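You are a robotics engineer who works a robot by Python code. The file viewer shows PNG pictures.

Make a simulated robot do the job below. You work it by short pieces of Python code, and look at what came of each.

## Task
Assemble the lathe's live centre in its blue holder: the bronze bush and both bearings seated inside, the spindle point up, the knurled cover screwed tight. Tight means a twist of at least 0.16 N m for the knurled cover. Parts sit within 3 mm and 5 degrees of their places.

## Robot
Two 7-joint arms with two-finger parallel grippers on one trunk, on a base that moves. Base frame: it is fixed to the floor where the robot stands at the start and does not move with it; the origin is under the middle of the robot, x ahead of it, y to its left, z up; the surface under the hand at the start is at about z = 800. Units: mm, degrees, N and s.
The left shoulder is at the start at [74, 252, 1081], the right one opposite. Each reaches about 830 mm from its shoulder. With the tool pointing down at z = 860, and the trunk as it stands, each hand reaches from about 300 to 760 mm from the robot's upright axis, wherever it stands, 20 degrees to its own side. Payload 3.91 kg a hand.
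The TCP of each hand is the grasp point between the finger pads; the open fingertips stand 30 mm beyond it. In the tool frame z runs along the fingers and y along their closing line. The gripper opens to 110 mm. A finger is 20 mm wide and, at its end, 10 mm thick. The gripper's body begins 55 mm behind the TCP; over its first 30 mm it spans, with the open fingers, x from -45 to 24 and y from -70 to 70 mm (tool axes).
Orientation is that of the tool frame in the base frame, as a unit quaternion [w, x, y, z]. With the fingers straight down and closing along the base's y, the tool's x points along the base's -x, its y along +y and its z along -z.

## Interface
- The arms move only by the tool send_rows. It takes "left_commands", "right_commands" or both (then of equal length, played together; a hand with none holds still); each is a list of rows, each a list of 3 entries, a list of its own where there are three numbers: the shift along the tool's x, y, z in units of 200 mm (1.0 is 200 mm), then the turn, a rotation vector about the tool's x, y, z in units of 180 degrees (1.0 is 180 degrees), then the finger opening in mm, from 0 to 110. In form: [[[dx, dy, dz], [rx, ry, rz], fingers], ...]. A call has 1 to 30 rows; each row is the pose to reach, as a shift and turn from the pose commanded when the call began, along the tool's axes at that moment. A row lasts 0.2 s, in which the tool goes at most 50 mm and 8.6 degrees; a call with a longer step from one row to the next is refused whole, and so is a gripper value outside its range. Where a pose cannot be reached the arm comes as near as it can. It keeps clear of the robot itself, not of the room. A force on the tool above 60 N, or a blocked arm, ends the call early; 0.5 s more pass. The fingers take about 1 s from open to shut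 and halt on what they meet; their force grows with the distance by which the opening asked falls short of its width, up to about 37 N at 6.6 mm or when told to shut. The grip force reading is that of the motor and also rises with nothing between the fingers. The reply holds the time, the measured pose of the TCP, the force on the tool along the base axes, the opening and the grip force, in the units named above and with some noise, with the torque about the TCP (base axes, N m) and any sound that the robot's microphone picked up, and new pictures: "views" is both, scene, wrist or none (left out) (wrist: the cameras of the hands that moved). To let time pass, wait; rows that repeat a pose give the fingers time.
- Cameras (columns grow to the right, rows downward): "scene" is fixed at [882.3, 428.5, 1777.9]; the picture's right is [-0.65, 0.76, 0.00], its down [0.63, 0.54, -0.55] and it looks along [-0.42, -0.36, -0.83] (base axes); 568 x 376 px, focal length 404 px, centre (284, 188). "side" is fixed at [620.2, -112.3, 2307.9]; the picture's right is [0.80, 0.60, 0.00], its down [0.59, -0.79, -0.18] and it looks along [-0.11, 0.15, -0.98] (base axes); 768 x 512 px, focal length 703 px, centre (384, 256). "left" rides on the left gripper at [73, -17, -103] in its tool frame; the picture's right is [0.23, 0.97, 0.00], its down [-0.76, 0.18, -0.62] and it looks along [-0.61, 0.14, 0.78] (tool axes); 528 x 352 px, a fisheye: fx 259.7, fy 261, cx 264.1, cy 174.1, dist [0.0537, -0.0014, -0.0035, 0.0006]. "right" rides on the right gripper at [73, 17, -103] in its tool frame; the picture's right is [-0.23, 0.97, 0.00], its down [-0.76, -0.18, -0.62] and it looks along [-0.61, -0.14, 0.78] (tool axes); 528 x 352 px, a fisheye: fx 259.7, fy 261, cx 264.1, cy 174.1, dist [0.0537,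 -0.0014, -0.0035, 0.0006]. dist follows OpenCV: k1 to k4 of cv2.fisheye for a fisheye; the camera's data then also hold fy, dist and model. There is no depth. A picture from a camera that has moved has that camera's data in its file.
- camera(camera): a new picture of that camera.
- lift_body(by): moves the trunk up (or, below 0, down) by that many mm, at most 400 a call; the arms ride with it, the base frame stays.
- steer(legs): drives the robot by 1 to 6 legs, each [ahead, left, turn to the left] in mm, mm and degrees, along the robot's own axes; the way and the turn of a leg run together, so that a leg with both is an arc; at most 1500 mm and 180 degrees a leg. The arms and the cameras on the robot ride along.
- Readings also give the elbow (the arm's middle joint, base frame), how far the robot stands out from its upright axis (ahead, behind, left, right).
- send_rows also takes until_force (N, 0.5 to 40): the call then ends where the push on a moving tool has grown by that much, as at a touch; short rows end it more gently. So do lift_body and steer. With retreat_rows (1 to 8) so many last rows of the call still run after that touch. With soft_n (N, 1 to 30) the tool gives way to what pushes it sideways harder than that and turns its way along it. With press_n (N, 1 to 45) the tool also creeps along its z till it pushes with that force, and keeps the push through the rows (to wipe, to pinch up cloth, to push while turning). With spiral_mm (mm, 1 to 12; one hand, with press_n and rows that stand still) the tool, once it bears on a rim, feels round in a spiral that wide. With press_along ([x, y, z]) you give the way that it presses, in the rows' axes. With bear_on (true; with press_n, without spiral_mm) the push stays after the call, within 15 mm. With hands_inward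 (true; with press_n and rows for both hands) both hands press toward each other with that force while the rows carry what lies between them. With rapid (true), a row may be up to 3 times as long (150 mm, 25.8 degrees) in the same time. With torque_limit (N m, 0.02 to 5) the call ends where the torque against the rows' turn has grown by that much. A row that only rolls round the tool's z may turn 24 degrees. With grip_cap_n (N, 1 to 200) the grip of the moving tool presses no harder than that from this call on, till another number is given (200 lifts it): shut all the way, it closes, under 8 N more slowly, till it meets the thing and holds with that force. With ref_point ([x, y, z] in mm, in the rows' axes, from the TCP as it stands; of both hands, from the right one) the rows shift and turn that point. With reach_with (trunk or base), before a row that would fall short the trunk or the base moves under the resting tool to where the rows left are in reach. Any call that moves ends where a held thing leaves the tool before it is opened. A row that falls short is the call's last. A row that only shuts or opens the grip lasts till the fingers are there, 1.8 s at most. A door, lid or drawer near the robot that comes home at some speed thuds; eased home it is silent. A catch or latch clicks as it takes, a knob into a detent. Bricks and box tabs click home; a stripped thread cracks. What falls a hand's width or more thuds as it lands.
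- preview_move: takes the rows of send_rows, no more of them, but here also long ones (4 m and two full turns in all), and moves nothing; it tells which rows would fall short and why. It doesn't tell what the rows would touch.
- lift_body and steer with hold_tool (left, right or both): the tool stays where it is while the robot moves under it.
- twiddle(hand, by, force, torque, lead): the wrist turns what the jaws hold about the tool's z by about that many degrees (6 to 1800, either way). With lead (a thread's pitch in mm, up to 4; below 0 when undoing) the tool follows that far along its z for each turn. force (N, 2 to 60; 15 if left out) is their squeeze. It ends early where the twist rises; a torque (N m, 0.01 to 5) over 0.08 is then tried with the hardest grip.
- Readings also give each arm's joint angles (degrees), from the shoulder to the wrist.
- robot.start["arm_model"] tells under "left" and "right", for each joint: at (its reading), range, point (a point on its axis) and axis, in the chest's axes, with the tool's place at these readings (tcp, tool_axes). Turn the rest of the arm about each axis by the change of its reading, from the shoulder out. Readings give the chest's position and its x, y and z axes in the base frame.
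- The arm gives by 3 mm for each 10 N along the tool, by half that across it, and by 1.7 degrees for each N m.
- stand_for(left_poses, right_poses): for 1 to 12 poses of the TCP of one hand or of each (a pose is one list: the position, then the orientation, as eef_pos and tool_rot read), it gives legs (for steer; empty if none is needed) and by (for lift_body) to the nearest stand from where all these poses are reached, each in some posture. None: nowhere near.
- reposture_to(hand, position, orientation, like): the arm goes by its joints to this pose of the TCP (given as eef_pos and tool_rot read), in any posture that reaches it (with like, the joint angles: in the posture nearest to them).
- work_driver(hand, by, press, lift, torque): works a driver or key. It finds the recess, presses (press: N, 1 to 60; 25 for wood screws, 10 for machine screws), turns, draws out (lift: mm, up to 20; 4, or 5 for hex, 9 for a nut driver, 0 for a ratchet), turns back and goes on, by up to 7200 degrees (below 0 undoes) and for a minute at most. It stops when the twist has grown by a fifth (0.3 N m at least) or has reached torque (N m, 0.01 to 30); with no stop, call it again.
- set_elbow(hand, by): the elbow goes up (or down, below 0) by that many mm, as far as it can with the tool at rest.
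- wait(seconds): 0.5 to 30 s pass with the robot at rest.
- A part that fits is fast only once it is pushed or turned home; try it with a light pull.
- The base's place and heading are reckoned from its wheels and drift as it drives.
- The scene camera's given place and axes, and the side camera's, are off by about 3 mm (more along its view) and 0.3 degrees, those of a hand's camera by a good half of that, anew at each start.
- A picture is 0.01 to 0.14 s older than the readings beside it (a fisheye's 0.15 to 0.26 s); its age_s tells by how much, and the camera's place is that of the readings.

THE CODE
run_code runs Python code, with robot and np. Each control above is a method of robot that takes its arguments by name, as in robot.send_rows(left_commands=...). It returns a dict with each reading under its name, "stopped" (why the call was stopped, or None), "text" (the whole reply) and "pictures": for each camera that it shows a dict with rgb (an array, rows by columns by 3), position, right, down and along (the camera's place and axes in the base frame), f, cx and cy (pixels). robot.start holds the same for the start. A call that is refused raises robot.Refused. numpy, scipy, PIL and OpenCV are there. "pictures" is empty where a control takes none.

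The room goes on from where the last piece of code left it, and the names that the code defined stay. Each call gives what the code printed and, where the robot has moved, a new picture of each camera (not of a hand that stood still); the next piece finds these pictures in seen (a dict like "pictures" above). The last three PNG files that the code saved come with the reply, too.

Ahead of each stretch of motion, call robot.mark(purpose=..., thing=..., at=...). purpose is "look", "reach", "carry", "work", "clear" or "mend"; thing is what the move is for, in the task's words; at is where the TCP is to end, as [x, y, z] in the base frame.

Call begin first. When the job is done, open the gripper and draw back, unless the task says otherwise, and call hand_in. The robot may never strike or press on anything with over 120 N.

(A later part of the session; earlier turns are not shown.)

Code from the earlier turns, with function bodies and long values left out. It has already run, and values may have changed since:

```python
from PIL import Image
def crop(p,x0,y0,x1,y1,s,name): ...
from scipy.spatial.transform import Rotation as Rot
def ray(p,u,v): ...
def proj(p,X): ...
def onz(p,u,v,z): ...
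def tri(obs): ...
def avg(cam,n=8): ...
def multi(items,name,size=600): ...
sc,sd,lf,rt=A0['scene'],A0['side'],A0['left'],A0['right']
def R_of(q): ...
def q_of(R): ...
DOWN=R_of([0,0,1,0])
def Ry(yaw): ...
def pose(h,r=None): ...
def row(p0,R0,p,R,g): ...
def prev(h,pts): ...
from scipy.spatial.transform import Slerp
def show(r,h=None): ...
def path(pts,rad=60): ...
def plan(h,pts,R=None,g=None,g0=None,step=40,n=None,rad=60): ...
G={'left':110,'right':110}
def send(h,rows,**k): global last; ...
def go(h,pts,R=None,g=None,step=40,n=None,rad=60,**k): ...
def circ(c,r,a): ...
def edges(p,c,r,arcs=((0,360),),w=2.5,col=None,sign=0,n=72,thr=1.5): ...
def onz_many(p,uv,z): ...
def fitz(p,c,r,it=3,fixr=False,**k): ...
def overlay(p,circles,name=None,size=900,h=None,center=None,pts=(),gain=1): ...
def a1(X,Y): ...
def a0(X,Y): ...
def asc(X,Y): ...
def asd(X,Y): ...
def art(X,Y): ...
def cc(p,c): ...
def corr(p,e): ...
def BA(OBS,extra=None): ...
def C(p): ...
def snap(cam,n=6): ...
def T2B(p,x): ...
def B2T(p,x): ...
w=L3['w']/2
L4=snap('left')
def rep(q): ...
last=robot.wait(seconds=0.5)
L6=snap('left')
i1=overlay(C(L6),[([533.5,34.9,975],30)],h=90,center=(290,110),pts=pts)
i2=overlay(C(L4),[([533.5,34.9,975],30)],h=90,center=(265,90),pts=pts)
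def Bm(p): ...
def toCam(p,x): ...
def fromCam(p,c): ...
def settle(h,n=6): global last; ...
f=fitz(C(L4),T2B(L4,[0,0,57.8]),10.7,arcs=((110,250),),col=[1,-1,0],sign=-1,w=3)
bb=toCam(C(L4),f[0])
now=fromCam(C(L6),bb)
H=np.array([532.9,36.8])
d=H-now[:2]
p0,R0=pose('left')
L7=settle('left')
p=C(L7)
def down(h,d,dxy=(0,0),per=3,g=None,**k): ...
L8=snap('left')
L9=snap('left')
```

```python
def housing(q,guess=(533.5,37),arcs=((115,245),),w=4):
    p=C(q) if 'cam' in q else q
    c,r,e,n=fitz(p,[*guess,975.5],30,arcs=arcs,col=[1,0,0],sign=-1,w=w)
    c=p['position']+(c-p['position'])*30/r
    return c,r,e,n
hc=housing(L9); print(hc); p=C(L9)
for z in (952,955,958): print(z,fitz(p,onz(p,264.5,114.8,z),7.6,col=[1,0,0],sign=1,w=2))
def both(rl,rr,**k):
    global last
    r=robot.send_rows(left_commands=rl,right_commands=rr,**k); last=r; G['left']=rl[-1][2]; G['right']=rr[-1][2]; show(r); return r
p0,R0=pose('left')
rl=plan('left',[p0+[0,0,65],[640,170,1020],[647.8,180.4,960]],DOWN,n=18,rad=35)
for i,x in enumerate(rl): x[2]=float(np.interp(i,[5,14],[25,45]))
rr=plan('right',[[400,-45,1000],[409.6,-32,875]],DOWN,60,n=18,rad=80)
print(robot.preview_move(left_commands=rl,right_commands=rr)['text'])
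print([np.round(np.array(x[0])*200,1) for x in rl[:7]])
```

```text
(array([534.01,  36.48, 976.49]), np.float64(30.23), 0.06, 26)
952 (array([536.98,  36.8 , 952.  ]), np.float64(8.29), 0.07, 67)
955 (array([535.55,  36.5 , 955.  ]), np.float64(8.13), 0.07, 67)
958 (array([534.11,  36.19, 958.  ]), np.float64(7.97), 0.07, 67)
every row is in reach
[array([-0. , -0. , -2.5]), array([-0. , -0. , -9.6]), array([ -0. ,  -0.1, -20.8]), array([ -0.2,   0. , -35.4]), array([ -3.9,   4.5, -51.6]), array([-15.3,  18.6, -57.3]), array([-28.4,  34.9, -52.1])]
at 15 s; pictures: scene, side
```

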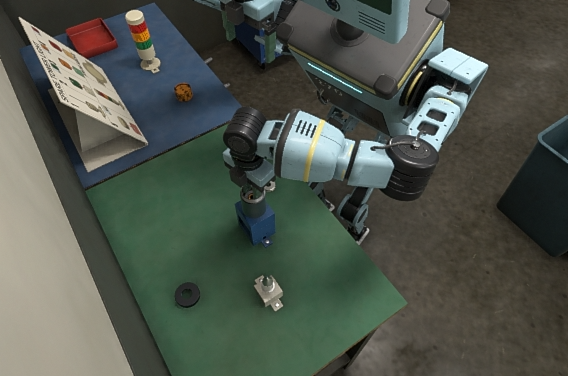

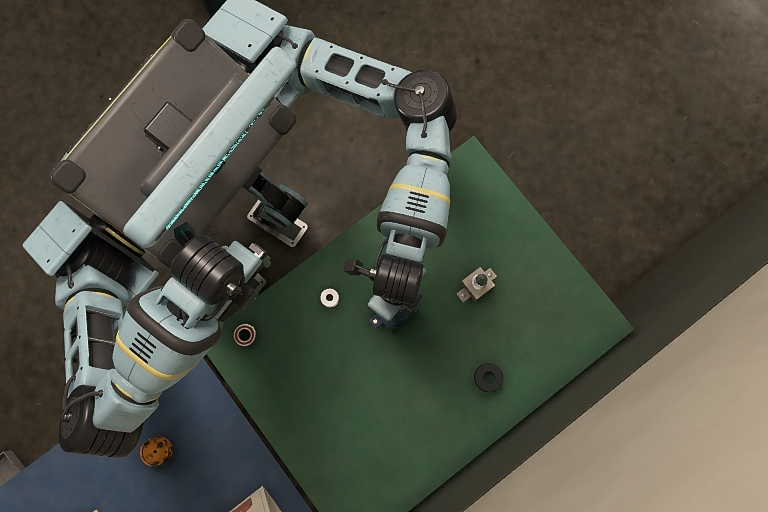

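```python
def plan(h,pts,R=None,g=None,g0=None,step=45,n=None,rad=60):
    p0,R0=pose(h); R=R if R is not None else R0
    o,s=path([p0]+list(pts),rad); ang=np.degrees((R0.inv()*R).magnitude())
    n=n or int(min(30,max(3,np.ceil(max(s[-1]/step,ang/8)*1.875))))
    sl=Slerp([0,1],Rot.concatenate([R0,R])); rows=[]
    g0=G[h] if g0 is None else g0; g=g0 if g is None else g
    for i in range(1,n+1):
        t=i/n; u=min(1,t**3*(10-15*t+6*t*t))
        p=[np.interp(u*s[-1],s,o[:,k]) for k in range(3)]
        rows.append(row(p0,R0,p,sl(u),g0+(g-g0)*u))
    return rows
p0,R0=pose('left')
rl=plan('left',[p0+[0,0,70],[640,170,1025],[647.8,180.4,955]],DOWN,n=15,rad=35); rl=rl+[list(rl[-1]) for i in range(3)]
for i,x in enumerate(rl): x[2]=float(np.interp(i,[5,12],[25,45]))
rr=plan('right',[[400,-45,1000],[409.6,-32,870]],DOWN,60,n=18,rad=80)
robot.mark(purpose='reach',thing='thrust bearing (the smaller bearing)',at=[409.6,-32,870])
both(rl,rr)
R1=snap('right'); L10=snap('left'); sd2=snap('side'); sc2=snap('scene')
for z in (806,809,812):
    print(z,fitz(C(R1),[409.6,-32,z],20,col=[1,0,0],sign=-1,w=5),fitz(C(R1),[409.6,-32,z],7.7,col=[1,0,0],sign=1,w=4),fitz(C(rt),[409.6,-32,z],20,col=[1,0,0],sign=-1,w=3))
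u,v=proj(R1,[409.6,-32,806])[0]
multi([(R1,int(u),int(v),40),(sd2,396,297,22),(sc2,253,194,18)],'a.png')
```

```text
t 19.1 stopped: None
left [647.7, 178.5, 955.7] rot [ 0.23  0.   -0.11] F [0.2, -0.3, -0.7] T [0.0, 0.05, 0.0] w 45.4 gf 0.0 q [131.3, 21.9, -96.8, 61.2, -80.7, 91.8, -141.1]
right [409.1, -32.3, 868.6] rot [0.   0.11 0.11] F [0.3, 0.8, -0.7] T [0.01, 0.02, -0.04] w 61.3 gf 0.0 q [123.6, 20.1, -96.2, 113.6, 90.1, -84.2, 93.1]
  | left joints allow a turn about the tool's z of: [30.0, -320.0]
  | right joints allow a turn about the tool's z of: [80.0, -260.0]
  | chest position: [57.8, -0.9, 1088.2]
806 (array([411.42, -33.3 , 806.  ]), np.float64(19.82), 0.18, 72) (array([411.18, -33.3 , 806.  ]), np.float64(7.35), 0.13, 72) (array([410.53, -31.82, 806.  ]), np.float64(20.01), 0.21, 72)
809 (array([410.06, -32.99, 809.  ]), np.float64(19.46), 0.18, 72) (array([409.83, -32.98, 809.  ]), np.float64(7.22), 0.14, 72) (array([409.71, -32.28, 809.  ]), np.float64(19.89), 0.21, 72)
812 (array([408.7 , -32.67, 812.  ]), np.float64(19.1), 0.18, 72) (array([408.49, -32.68, 812.  ]), np.float64(7.08), 0.13, 72) (array([408.89, -32.77, 812.  ]), np.float64(19.77), 0.21, 72)
at 19 s; pictures: scene, right, left, side, a.png
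```

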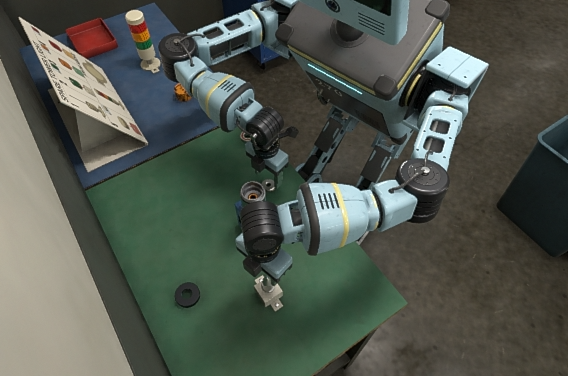

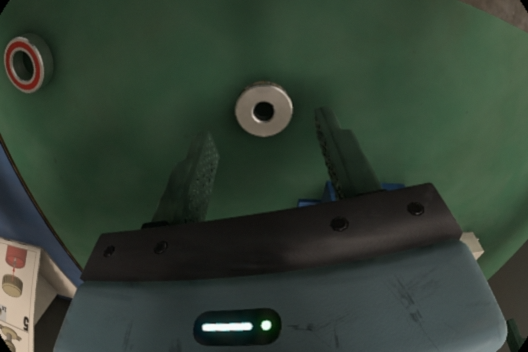

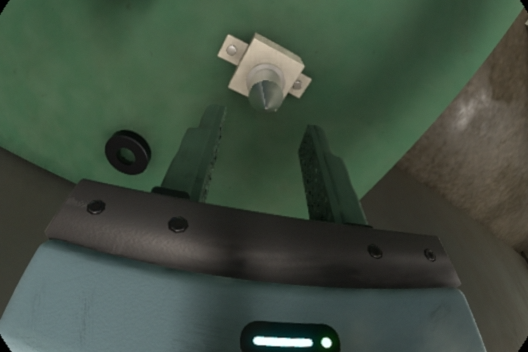

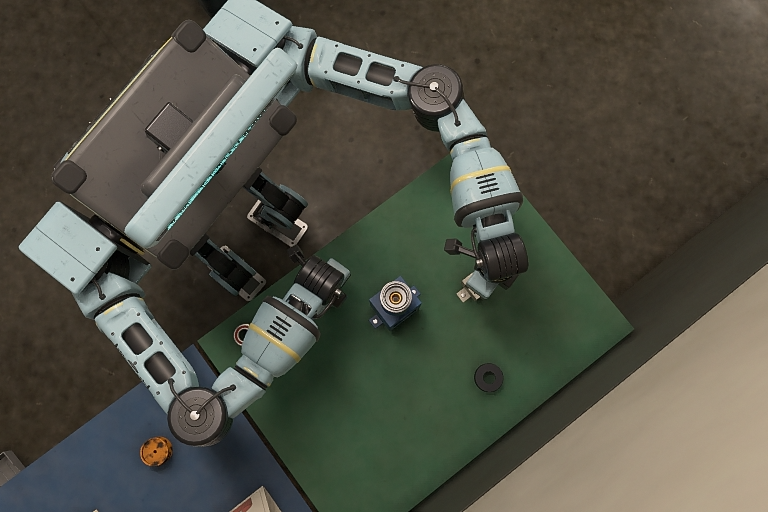

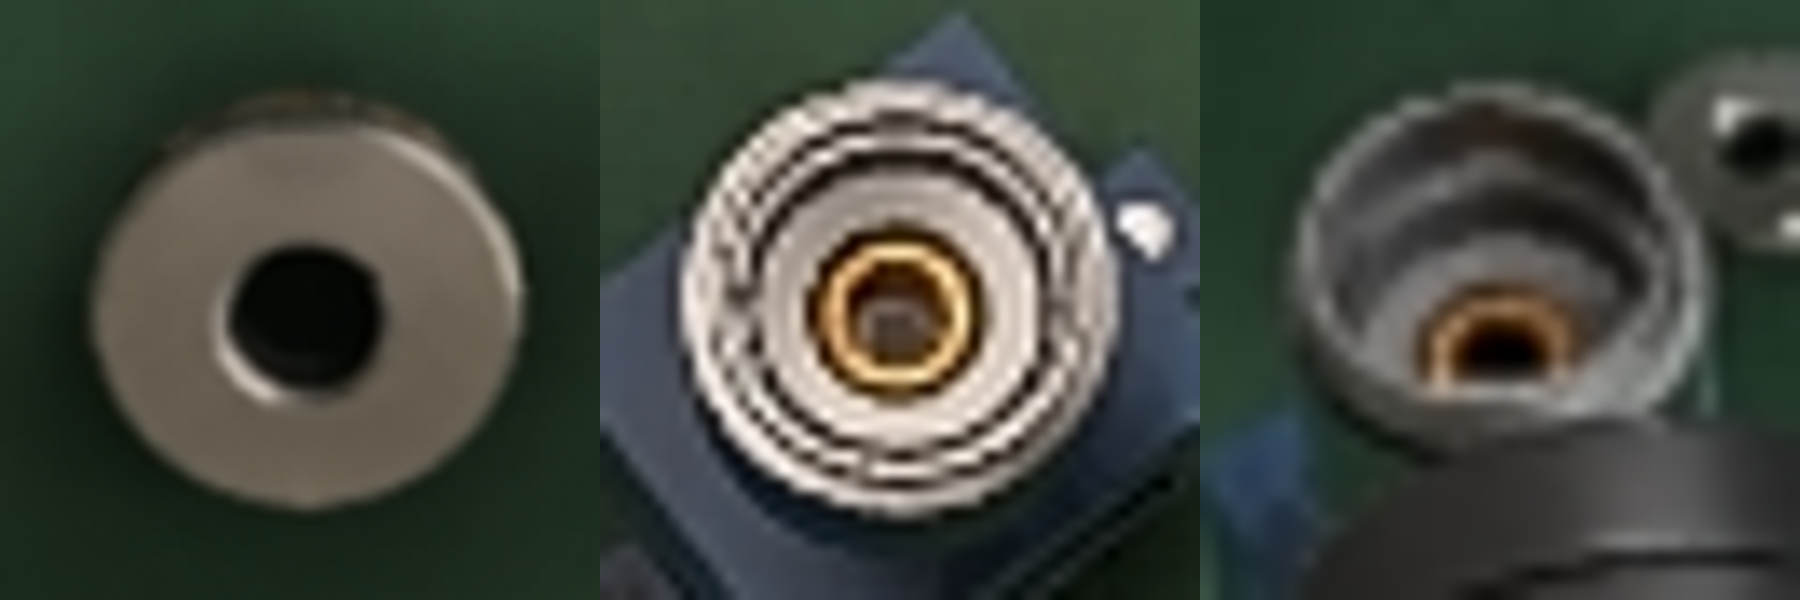

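```python
p=C(R1)
for z in (796,798,800): print(z,fitz(p,[410,-33,z],19.7,arcs=((140,220),),col=[1,0,0],sign=-1,w=2,fixr=True))
for z in (808,811,814):
    print(z,fitz(p,onz(p,24,64,z),20,col=[0,1,0],sign=1,w=2),fitz(C(rt),onz(C(rt),222.7,29.8,z),20,col=[0,1,0],sign=1,w=1.5))
i1=overlay(p,[([410,-33,809],19.7),([410,-33,799],19.7)],gain=2,h=40)
i2=overlay(p,[([314,-203,811],23.5),([314,-203,799],23.5)],gain=1.6,h=40)
Image.fromarray(np.hstack([i1,i2])).save('a.png')
print(B2T(R1,R1['position']))
w=R1['w']/2+1.5
overlay(p,[([410,-33,809],19.7)],'b.png',gain=2,h=80,center=(265,130),pts=[T2B(R1,[x,y,z]) for x in (-10,10) for y in (-w,w) for z in (30,20,10,0)])
```

```text
Traceback (most recent call last):
  File "code24", line 3, in <module>
    for z in (796,798,800): print(z,fitz(p,[410,-33,z],19.7,arcs=((140,220),),col=[1,0,0],sign=-1,w=2,fixr=True))
                                    ~~~~^^^^^^^^^^^^^^^^^^^^^^^^^^^^^^^^^^^^^^^^^^^^^^^^^^^^^^^^^^^^^^^^^^^^^^^^
  File "code7", line 26, in fitz
    E=edges(p,c,r,**k); X=onz_many(p,E,c[2])[:,:2]
                          ~~~~~~~~~~~~~~~~~~^^^^^^
IndexError: too many indices for array: array is 1-dimensional, but 2 were indexed
at 19 s; pictures: none, as the robot has not moved
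```

```python
for z in (808,811,814):
    print(z,fitz(p,onz(p,24,64,z),20,col=[0,1,0],sign=1,w=2),fitz(C(rt),onz(C(rt),222.7,29.8,z),20,col=[0,1,0],sign=1,w=1.5))
i1=overlay(p,[([410,-33,809],19.7),([410,-33,799],19.7)],gain=2,h=40)
i2=overlay(p,[([314,-203,811],23.5),([314,-203,799],23.5)],gain=1.6,h=40)
Image.fromarray(np.hstack([i1,i2])).save('a.png')
print(B2T(R1,R1['position']))
w=R1['w']/2+1.5
overlay(p,[([410,-33,809],19.7)],'b.png',gain=2,h=80,center=(265,130),pts=[T2B(R1,[x,y,z]) for x in (-10,10) for y in (-w,w) for z in (30,20,10,0)]);
```

```text
808 (array([ 315.62, -207.63,  808.  ]), np.float64(20.52), 0.1, 72) (array([ 315.29, -204.25,  808.  ]), np.float64(19.91), 0.01, 72)
811 (array([ 316.  , -204.13,  811.  ]), np.float64(20.14), 0.09, 72) (array([ 315.03, -203.72,  811.  ]), np.float64(19.8), 0.01, 72)
814 (array([ 316.38, -200.62,  814.  ]), np.float64(19.76), 0.1, 72) (array([ 314.76, -203.19,  814.  ]), np.float64(19.68), 0.01, 72)
[  72.27   17.64 -102.26]
at 19 s; pictures: a.png, b.png
```

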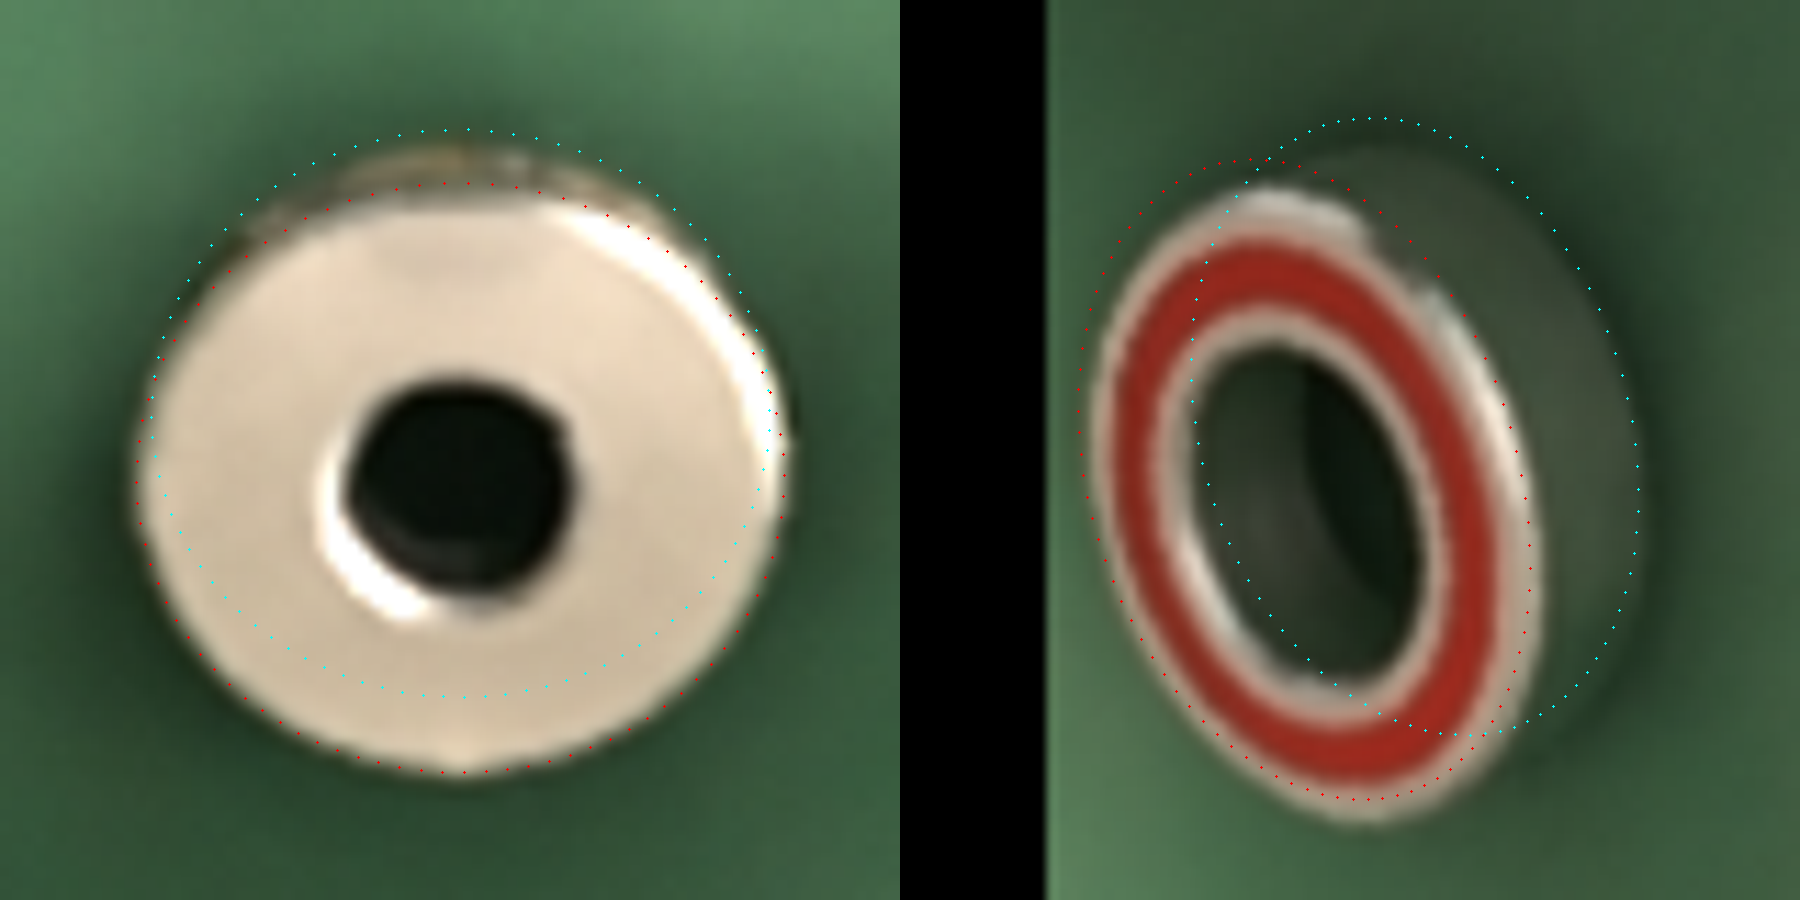

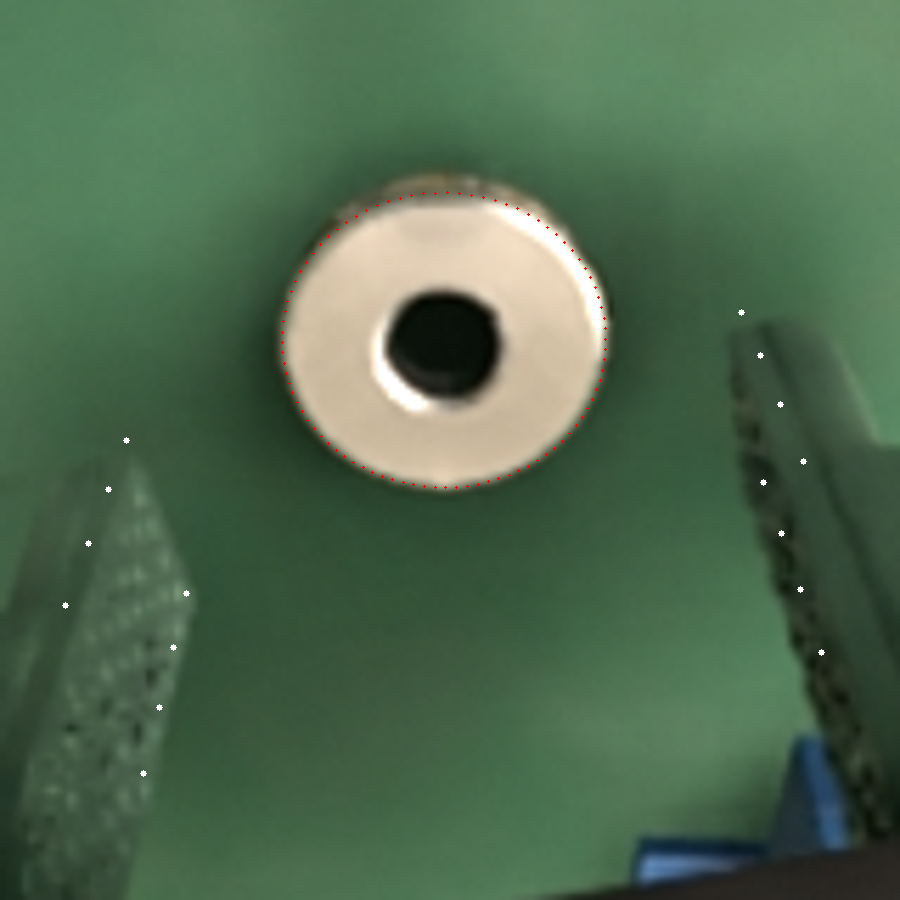

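```python
robot.mark(purpose='reach',thing='thrust bearing (the smaller bearing)',at=[410,-33,832])
r=go('right',[[409.8,-32.9,832]],DOWN,50,n=6)
R2=snap('right')
f=fitz(C(R2),[410,-33,808.5],19.8,col=[1,0,0],sign=-1,w=5); print(f,B2T(R2,f[0]))
d=f[0]-R2['tcp']
if abs(d[1])<2.5 and abs(d[0])<3 and abs(r['right_ft_force'][2])<4:
    send('right',[[[0,0,0],[0,0,0],0]],grip_cap_n=25)
    R3=snap('right')
    f=fitz(C(R3),[410,-33,808.5],19.8,col=[1,0,0],sign=-1,w=5); print(f,B2T(R3,f[0]))
    overlay(C(R3),[(f[0],f[1])],'a.png',gain=1.8,h=75)
```

```text
t 20.9 stopped: None
right [409.7, -30.7, 830.1] rot [0.   0.23 0.34] F [-0.5, 0.1, 0.1] T [0.02, 0.01, -0.01] w 49.4 gf 0.0 q [119.9, 19.6, -98.8, 112.4, 85.5, -81.9, 93.0]
  | right joints allow a turn about the tool's z of: [80.0, -260.0]
  | chest position: [57.8, -0.9, 1088.1]
(array([410.19, -34.28, 808.5 ]), np.float64(19.72), 0.11, 70) [-0.56 -3.58 21.6 ]
at 21 s; pictures: scene, right, side
```

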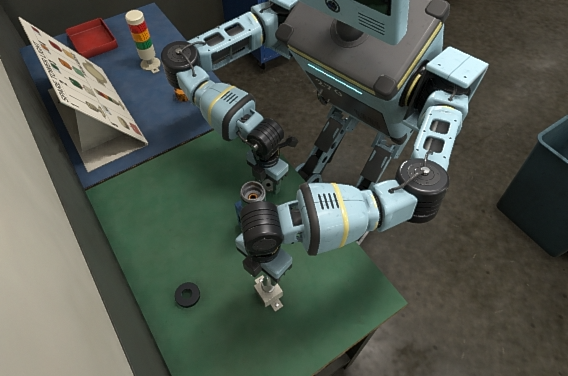

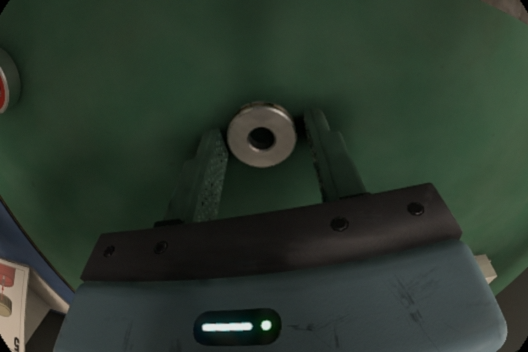

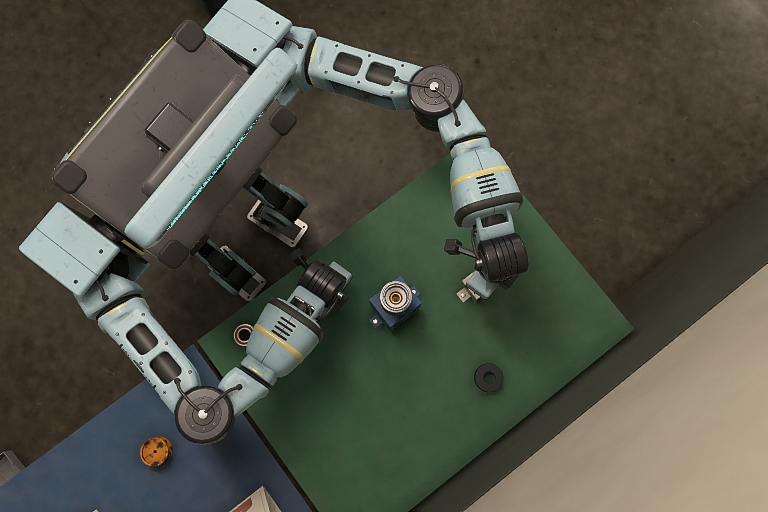

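```python
p0,R0=pose('right')
send('right',[row(p0,R0,p0+[0.2,-2,1.2],R0,46),row(p0,R0,p0+[0.2,-2,1.2],R0,0)],grip_cap_n=25)
R3=snap('right')
f=fitz(C(R3),[410,-33,808.5],19.8,col=[1,0,0],sign=-1,w=5); print(f,B2T(R3,f[0]))
overlay(C(R3),[(f[0],f[1])],'a.png',gain=1.8,h=75);
```

```text
t 21.8 stopped: None
right [408.9, -32.6, 832.1] rot [0.   0.11 0.34] F [-0.1, -0.1, 0.3] T [0.02, -0.02, 0.01] w 39.2 gf 21.3 q [120.0, 20.0, -98.7, 112.7, 85.7, -82.1, 92.8]
  | right joints allow a turn about the tool's z of: [80.0, -260.0]
  | chest position: [57.9, -0.9, 1088.1]
(array([409.15, -34.35, 808.5 ]), np.float64(19.56), 0.23, 70) [-0.29 -1.75 23.6 ]
at 22 s; pictures: scene, right, side, a.png
```

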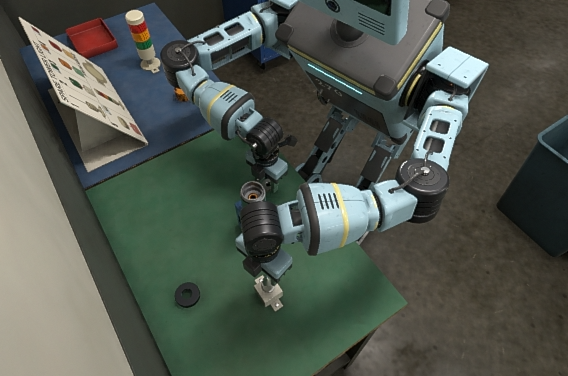

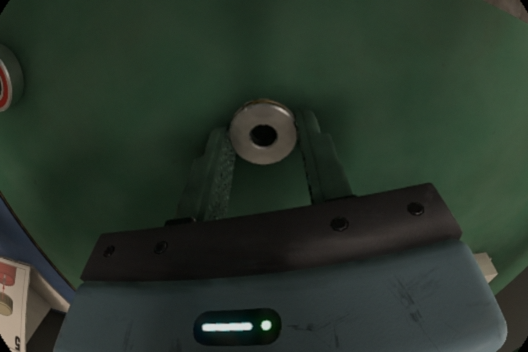

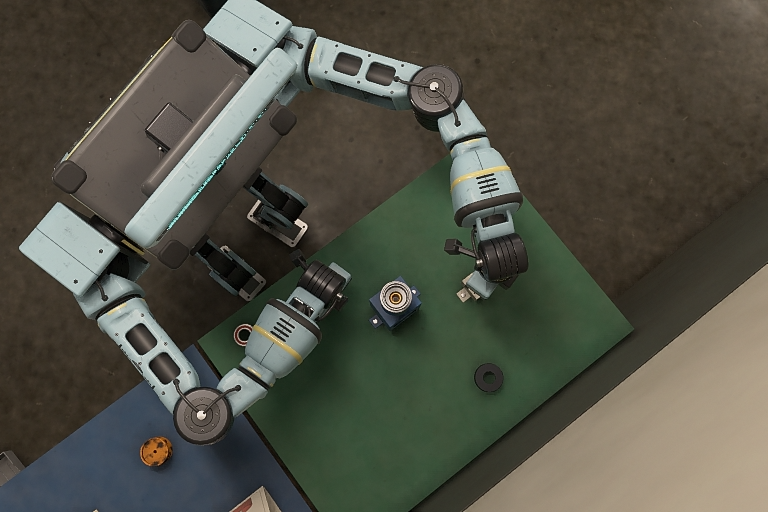

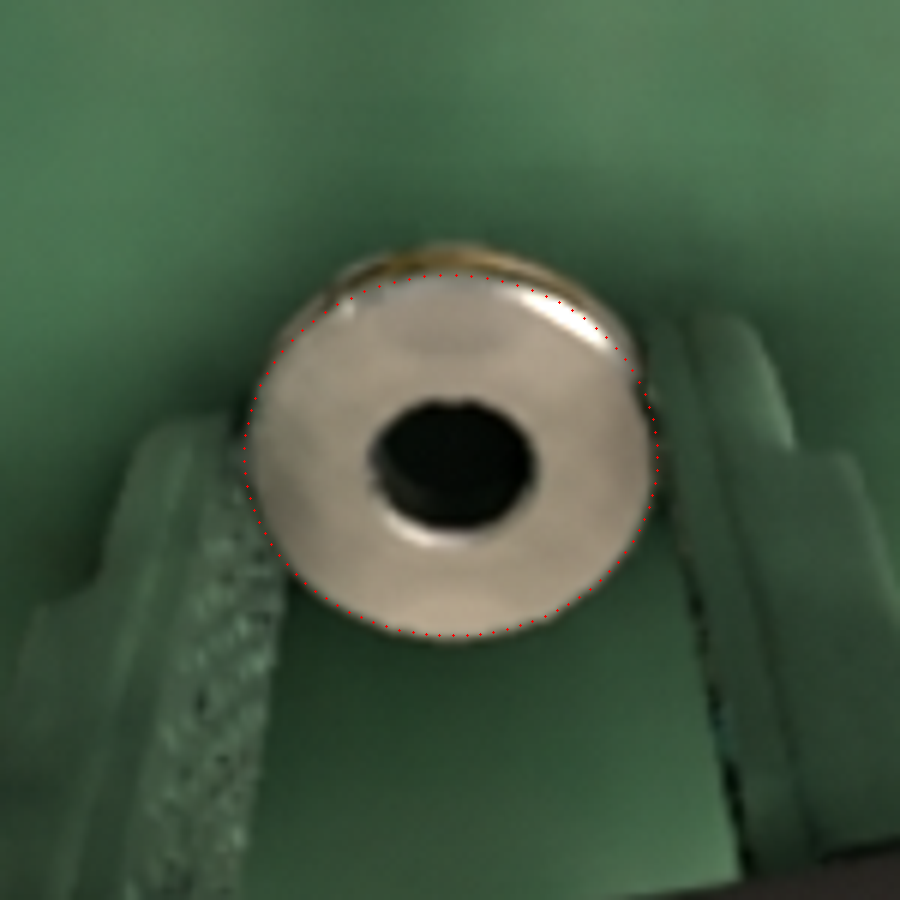

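```python
robot.mark(purpose='carry',thing='thrust bearing (the smaller bearing)',at=[533,37,1017])
go('right',[[412,-31,1055],[533,37,1050],[533,37,1030]],DOWN,rad=80,n=17)
R4=settle('right'); p=C(R4)
hc=housing(R4,guess=(533.5,35.5),w=6); print('housing',hc)
tb=toCam(C(R3),f[0])
c=fromCam(p,tb); print(c,fitz(p,c,19.7,col=[1,0,0],sign=-1,w=2),fitz(p,c,7.4,col=[1,0,0],sign=1,w=3))
h=hc[0]
overlay(p,[(h,30),(h+[0,0,11],26.5),(h+[0,0,11],24),(c,19.7)],'a.png',gain=1.5,h=75);
```

```text
t 25.4 stopped: None
right [534.5, 35.1, 1031.0] rot [ 0.11 -0.11 -0.23] F [0.2, -0.4, -0.6] T [0.02, 0.04, 0.02] w 39.0 gf 21.4 q [135.6, 2.3, -86.2, 69.5, 102.2, -99.0, 68.9]
  | right joints allow a turn about the tool's z of: [120.0, -240.0]
  | chest position: [56.9, -0.4, 1092.7]
settled [534.5, 35.0, 1031.1] [ 0.11  0.   -0.23] [-0.27, -0.26, -0.88] 39.0 []
housing (array([533.16,  34.91, 975.34]), np.float64(29.97), 0.06, 26)
[ 531.92   34.53 1007.02] (array([ 532.49,   34.44, 1007.02]), np.float64(19.05), 0.19, 66) (array([ 532.05,   34.77, 1007.02]), np.float64(7.66), 0.32, 72)
at 26 s; pictures: scene, right, side, a.png
```

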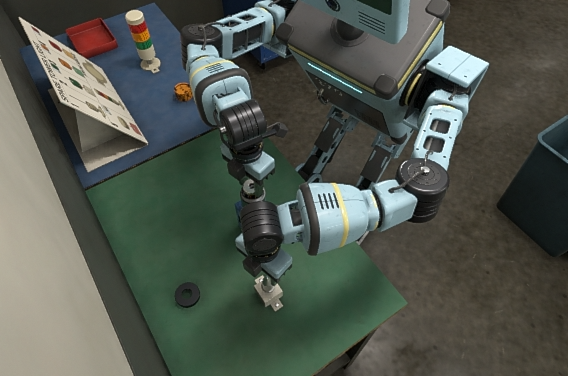

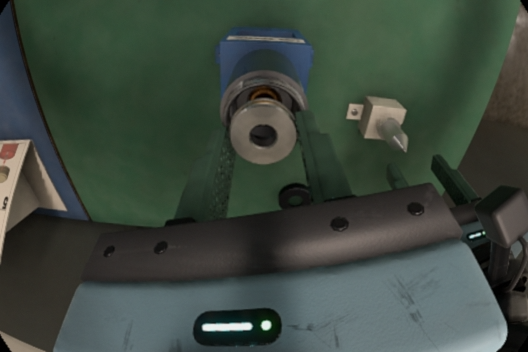

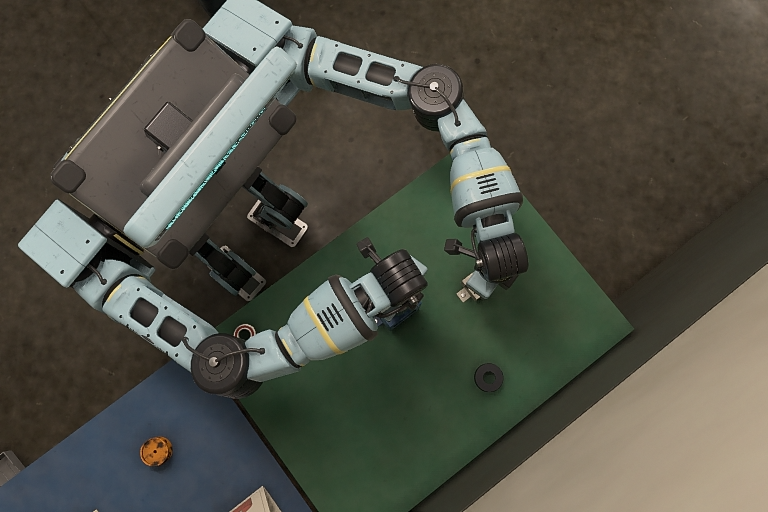

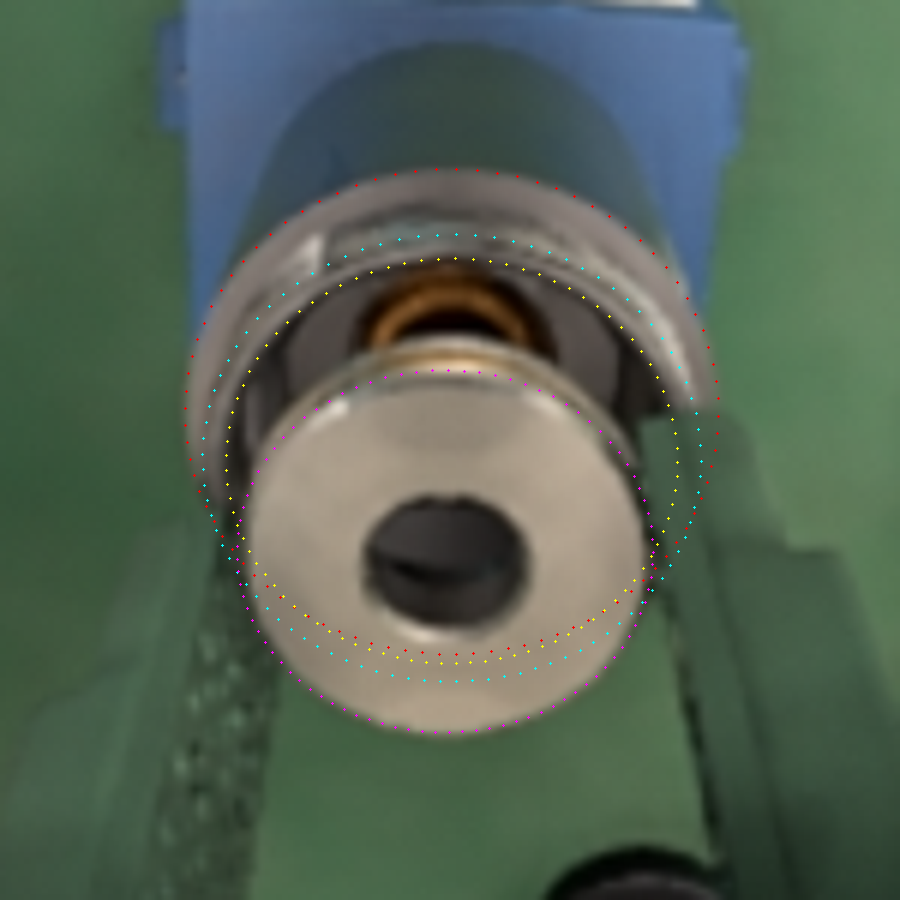

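```python
down('right',12,dxy=(1.0,0),until_force=4)
R5=settle('right'); p=C(R5)
hc=housing(R5,guess=(533.5,35.5),w=6); print('housing',hc)
c=fromCam(p,tb); print(c,fitz(p,c,19.7,col=[1,0,0],sign=-1,w=2),fitz(p,c,7.4,col=[1,0,0],sign=1,w=3))
h=hc[0]
overlay(p,[(h,30),(h+[0,0,11],26.5),(h+[0,0,11],24),(c,19.7),(c-[0,0,9],19.7)],'a.png',gain=1.5,h=75);
```

```text
t 27.1 stopped: None
right [533.9, 34.9, 1018.9] rot [ 0.11  0.   -0.23] F [0.7, 0.1, -1.1] T [0.02, 0.0, -0.02] w 39.0 gf 21.7 q [134.4, 2.6, -86.6, 70.4, 101.4, -98.1, 69.2]
  | right joints allow a turn about the tool's z of: [120.0, -240.0]
  | chest position: [57.0, -0.4, 1092.7]
settled [533.9, 34.9, 1018.8] [ 0.11  0.   -0.23] [0.23, 0.21, -0.4] 39.0 []
housing (array([534.27,  34.58, 976.72]), np.float64(30.25), 0.06, 26)
[534.    33.8  995.43] (array([534.35,  33.76, 995.43]), np.float64(19.3), 0.23, 66) (array([533.97,  34.  , 995.43]), np.float64(7.57), 0.22, 72)
at 28 s; pictures: scene, right, side, a.png
```

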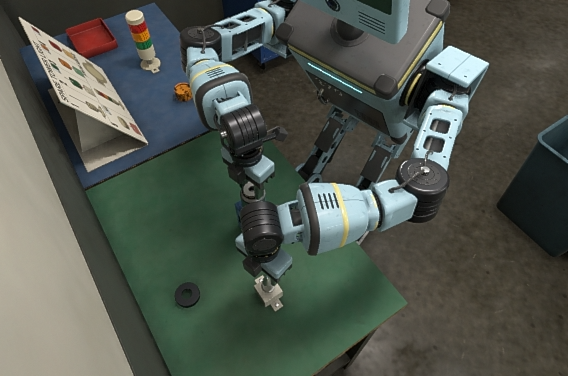

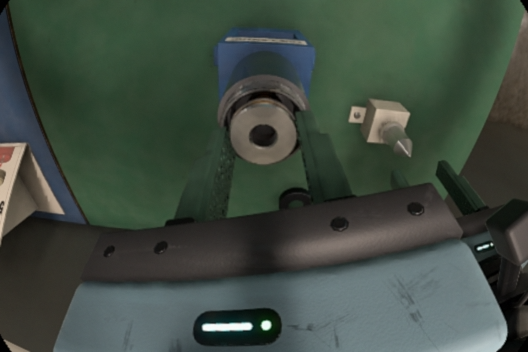

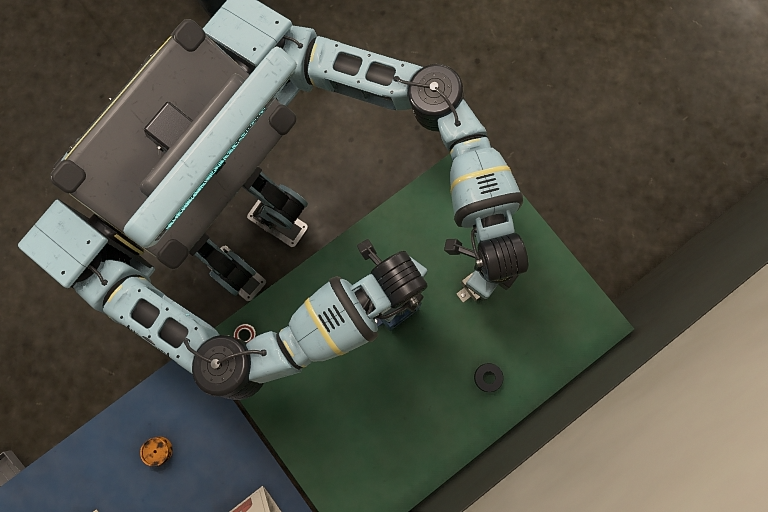

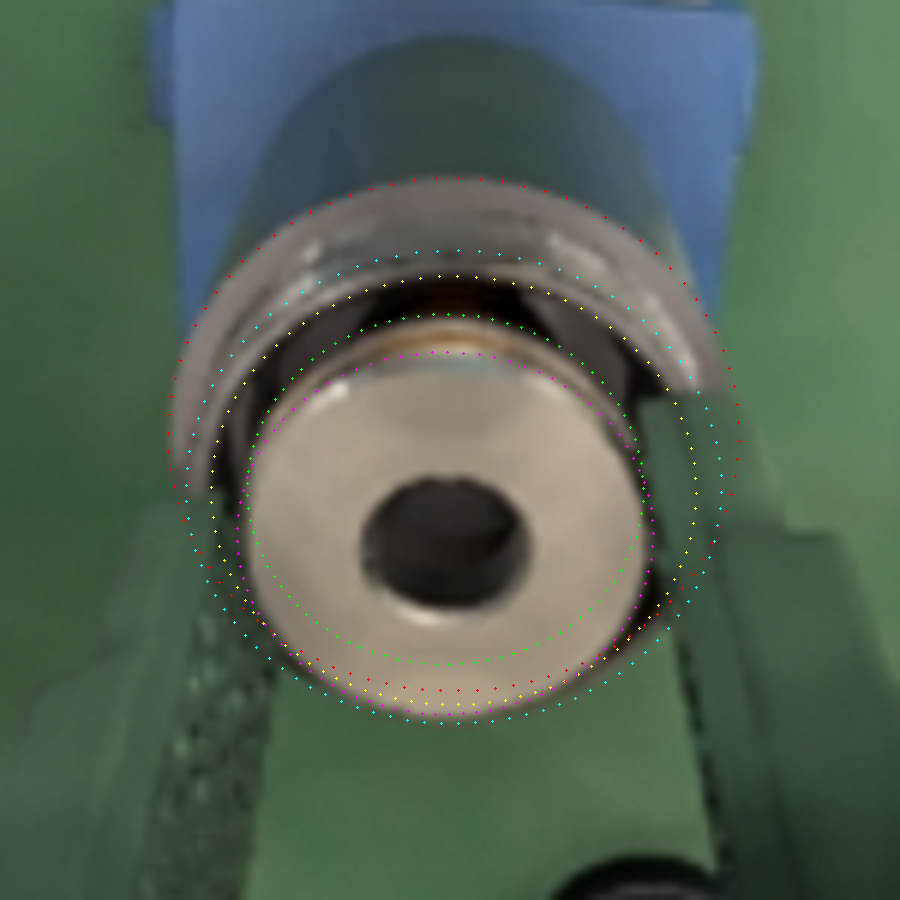

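```python
down('right',2.5,dxy=(0,0.7),per=1.3,until_force=3)
R6=snap('right'); p=C(R6)
hc=housing(R6,guess=(533.5,35.5),w=6); print('housing',hc)
c=fromCam(p,tb); print(c,fitz(p,c,19.7,col=[1,0,0],sign=-1,w=2),fitz(p,c,7.4,col=[1,0,0],sign=1,w=3))
h=hc[0]
overlay(p,[(h,30),(h+[0,0,11],26.5),(h+[0,0,11],24),(c,19.7),(c-[0,0,9],19.7)],'a.png',gain=1.5,h=75);
```

```text
t 28.6 stopped: stopped in row 2 (right hand): the force on the tool changed by as much as was asked; the commanded pose now lies on the row's line, as far along as the tool got
right [534.3, 35.3, 1018.8] rot [ 0.11 -0.11 -0.23] F [0.5, 1.2, 0.3] T [0.0, -0.01, 0.03] w 39.0 gf 20.9 q [134.4, 2.5, -86.5, 70.2, 101.3, -98.1, 69.1]
  | right joints allow a turn about the tool's z of: [100.0, -240.0]
  | chest position: [56.9, -0.4, 1092.7]
  | stopped in row 2 (right hand): the force on the tool changed by as much as was asked; the commanded pose now lies on the row's line, as far along as the tool got
housing (array([534.57,  34.51, 976.04]), np.float64(30.11), 0.06, 26)
[534.47  34.2  995.37] (array([535.02,  34.13, 995.37]), np.float64(19.16), 0.29, 67) (array([534.44,  34.36, 995.37]), np.float64(7.55), 0.25, 72)
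at 29 s; pictures: scene, side, a.png
```

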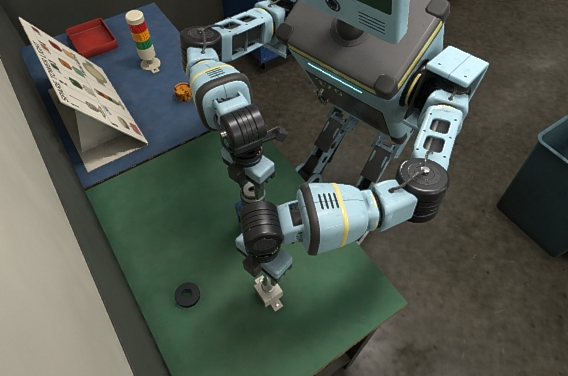

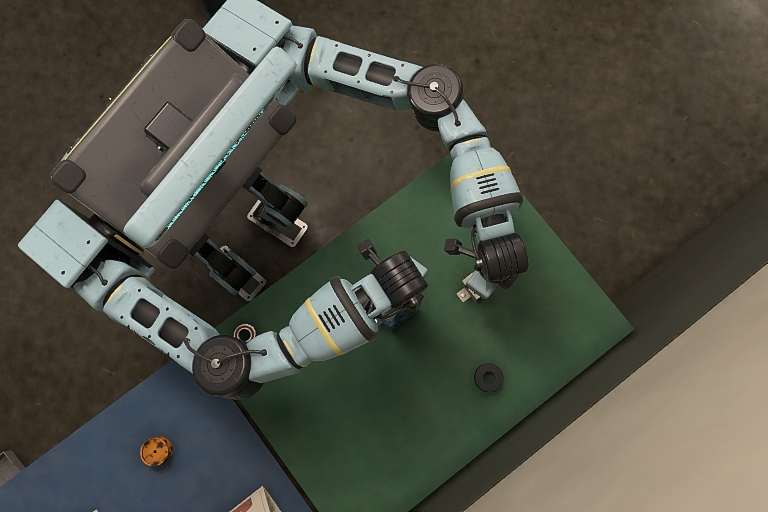

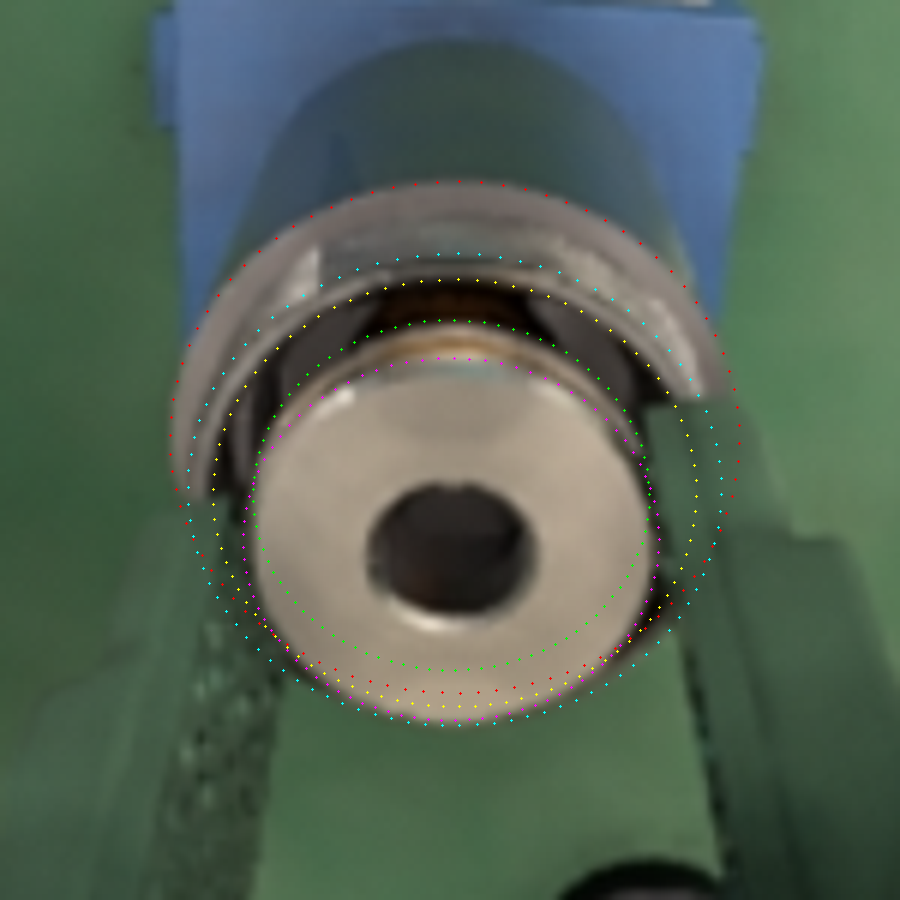

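```python
robot.mark(purpose='clear',thing='thrust bearing (the smaller bearing)',at=[534,35,1019])
r=send('right',[[[0,0,0],[0,0,0],48]]*2)
R7=snap('right'); p=C(R7); sc3=snap('scene')
hc=housing(R7,guess=(533.5,35.5),w=6); print('housing',hc); h=hc[0]
i1=overlay(p,[(h,30),(h+[0,0,-9.5],19.7),(h+[0,0,-9.5],7.5)],gain=1.8,h=75)
multi([(sc3,253,194,18)],'b.png',900)
Image.fromarray(np.hstack([i1,np.array(Image.open('b.png'))])).save('b.png')
```

```text
t 29.4 stopped: None
right [533.1, 36.8, 1020.1] rot [ 0.11 -0.11 -0.23] F [-0.6, 0.7, -0.5] T [0.01, 0.02, 0.03] w 47.9 gf 0.0 q [134.4, 2.5, -86.5, 70.3, 101.3, -98.1, 69.3]
  | left_mean force: [0.13, 0.0, -0.1]
  | right_mean force: [0.27, -0.04, 0.19]
  | right joints allow a turn about the tool's z of: [100.0, -240.0]
  | chest position: [56.9, -0.4, 1092.7]
housing (array([535.67,  34.38, 974.86]), np.float64(29.87), 0.06, 26)
at 29 s; pictures: scene, right, side, b.png
```

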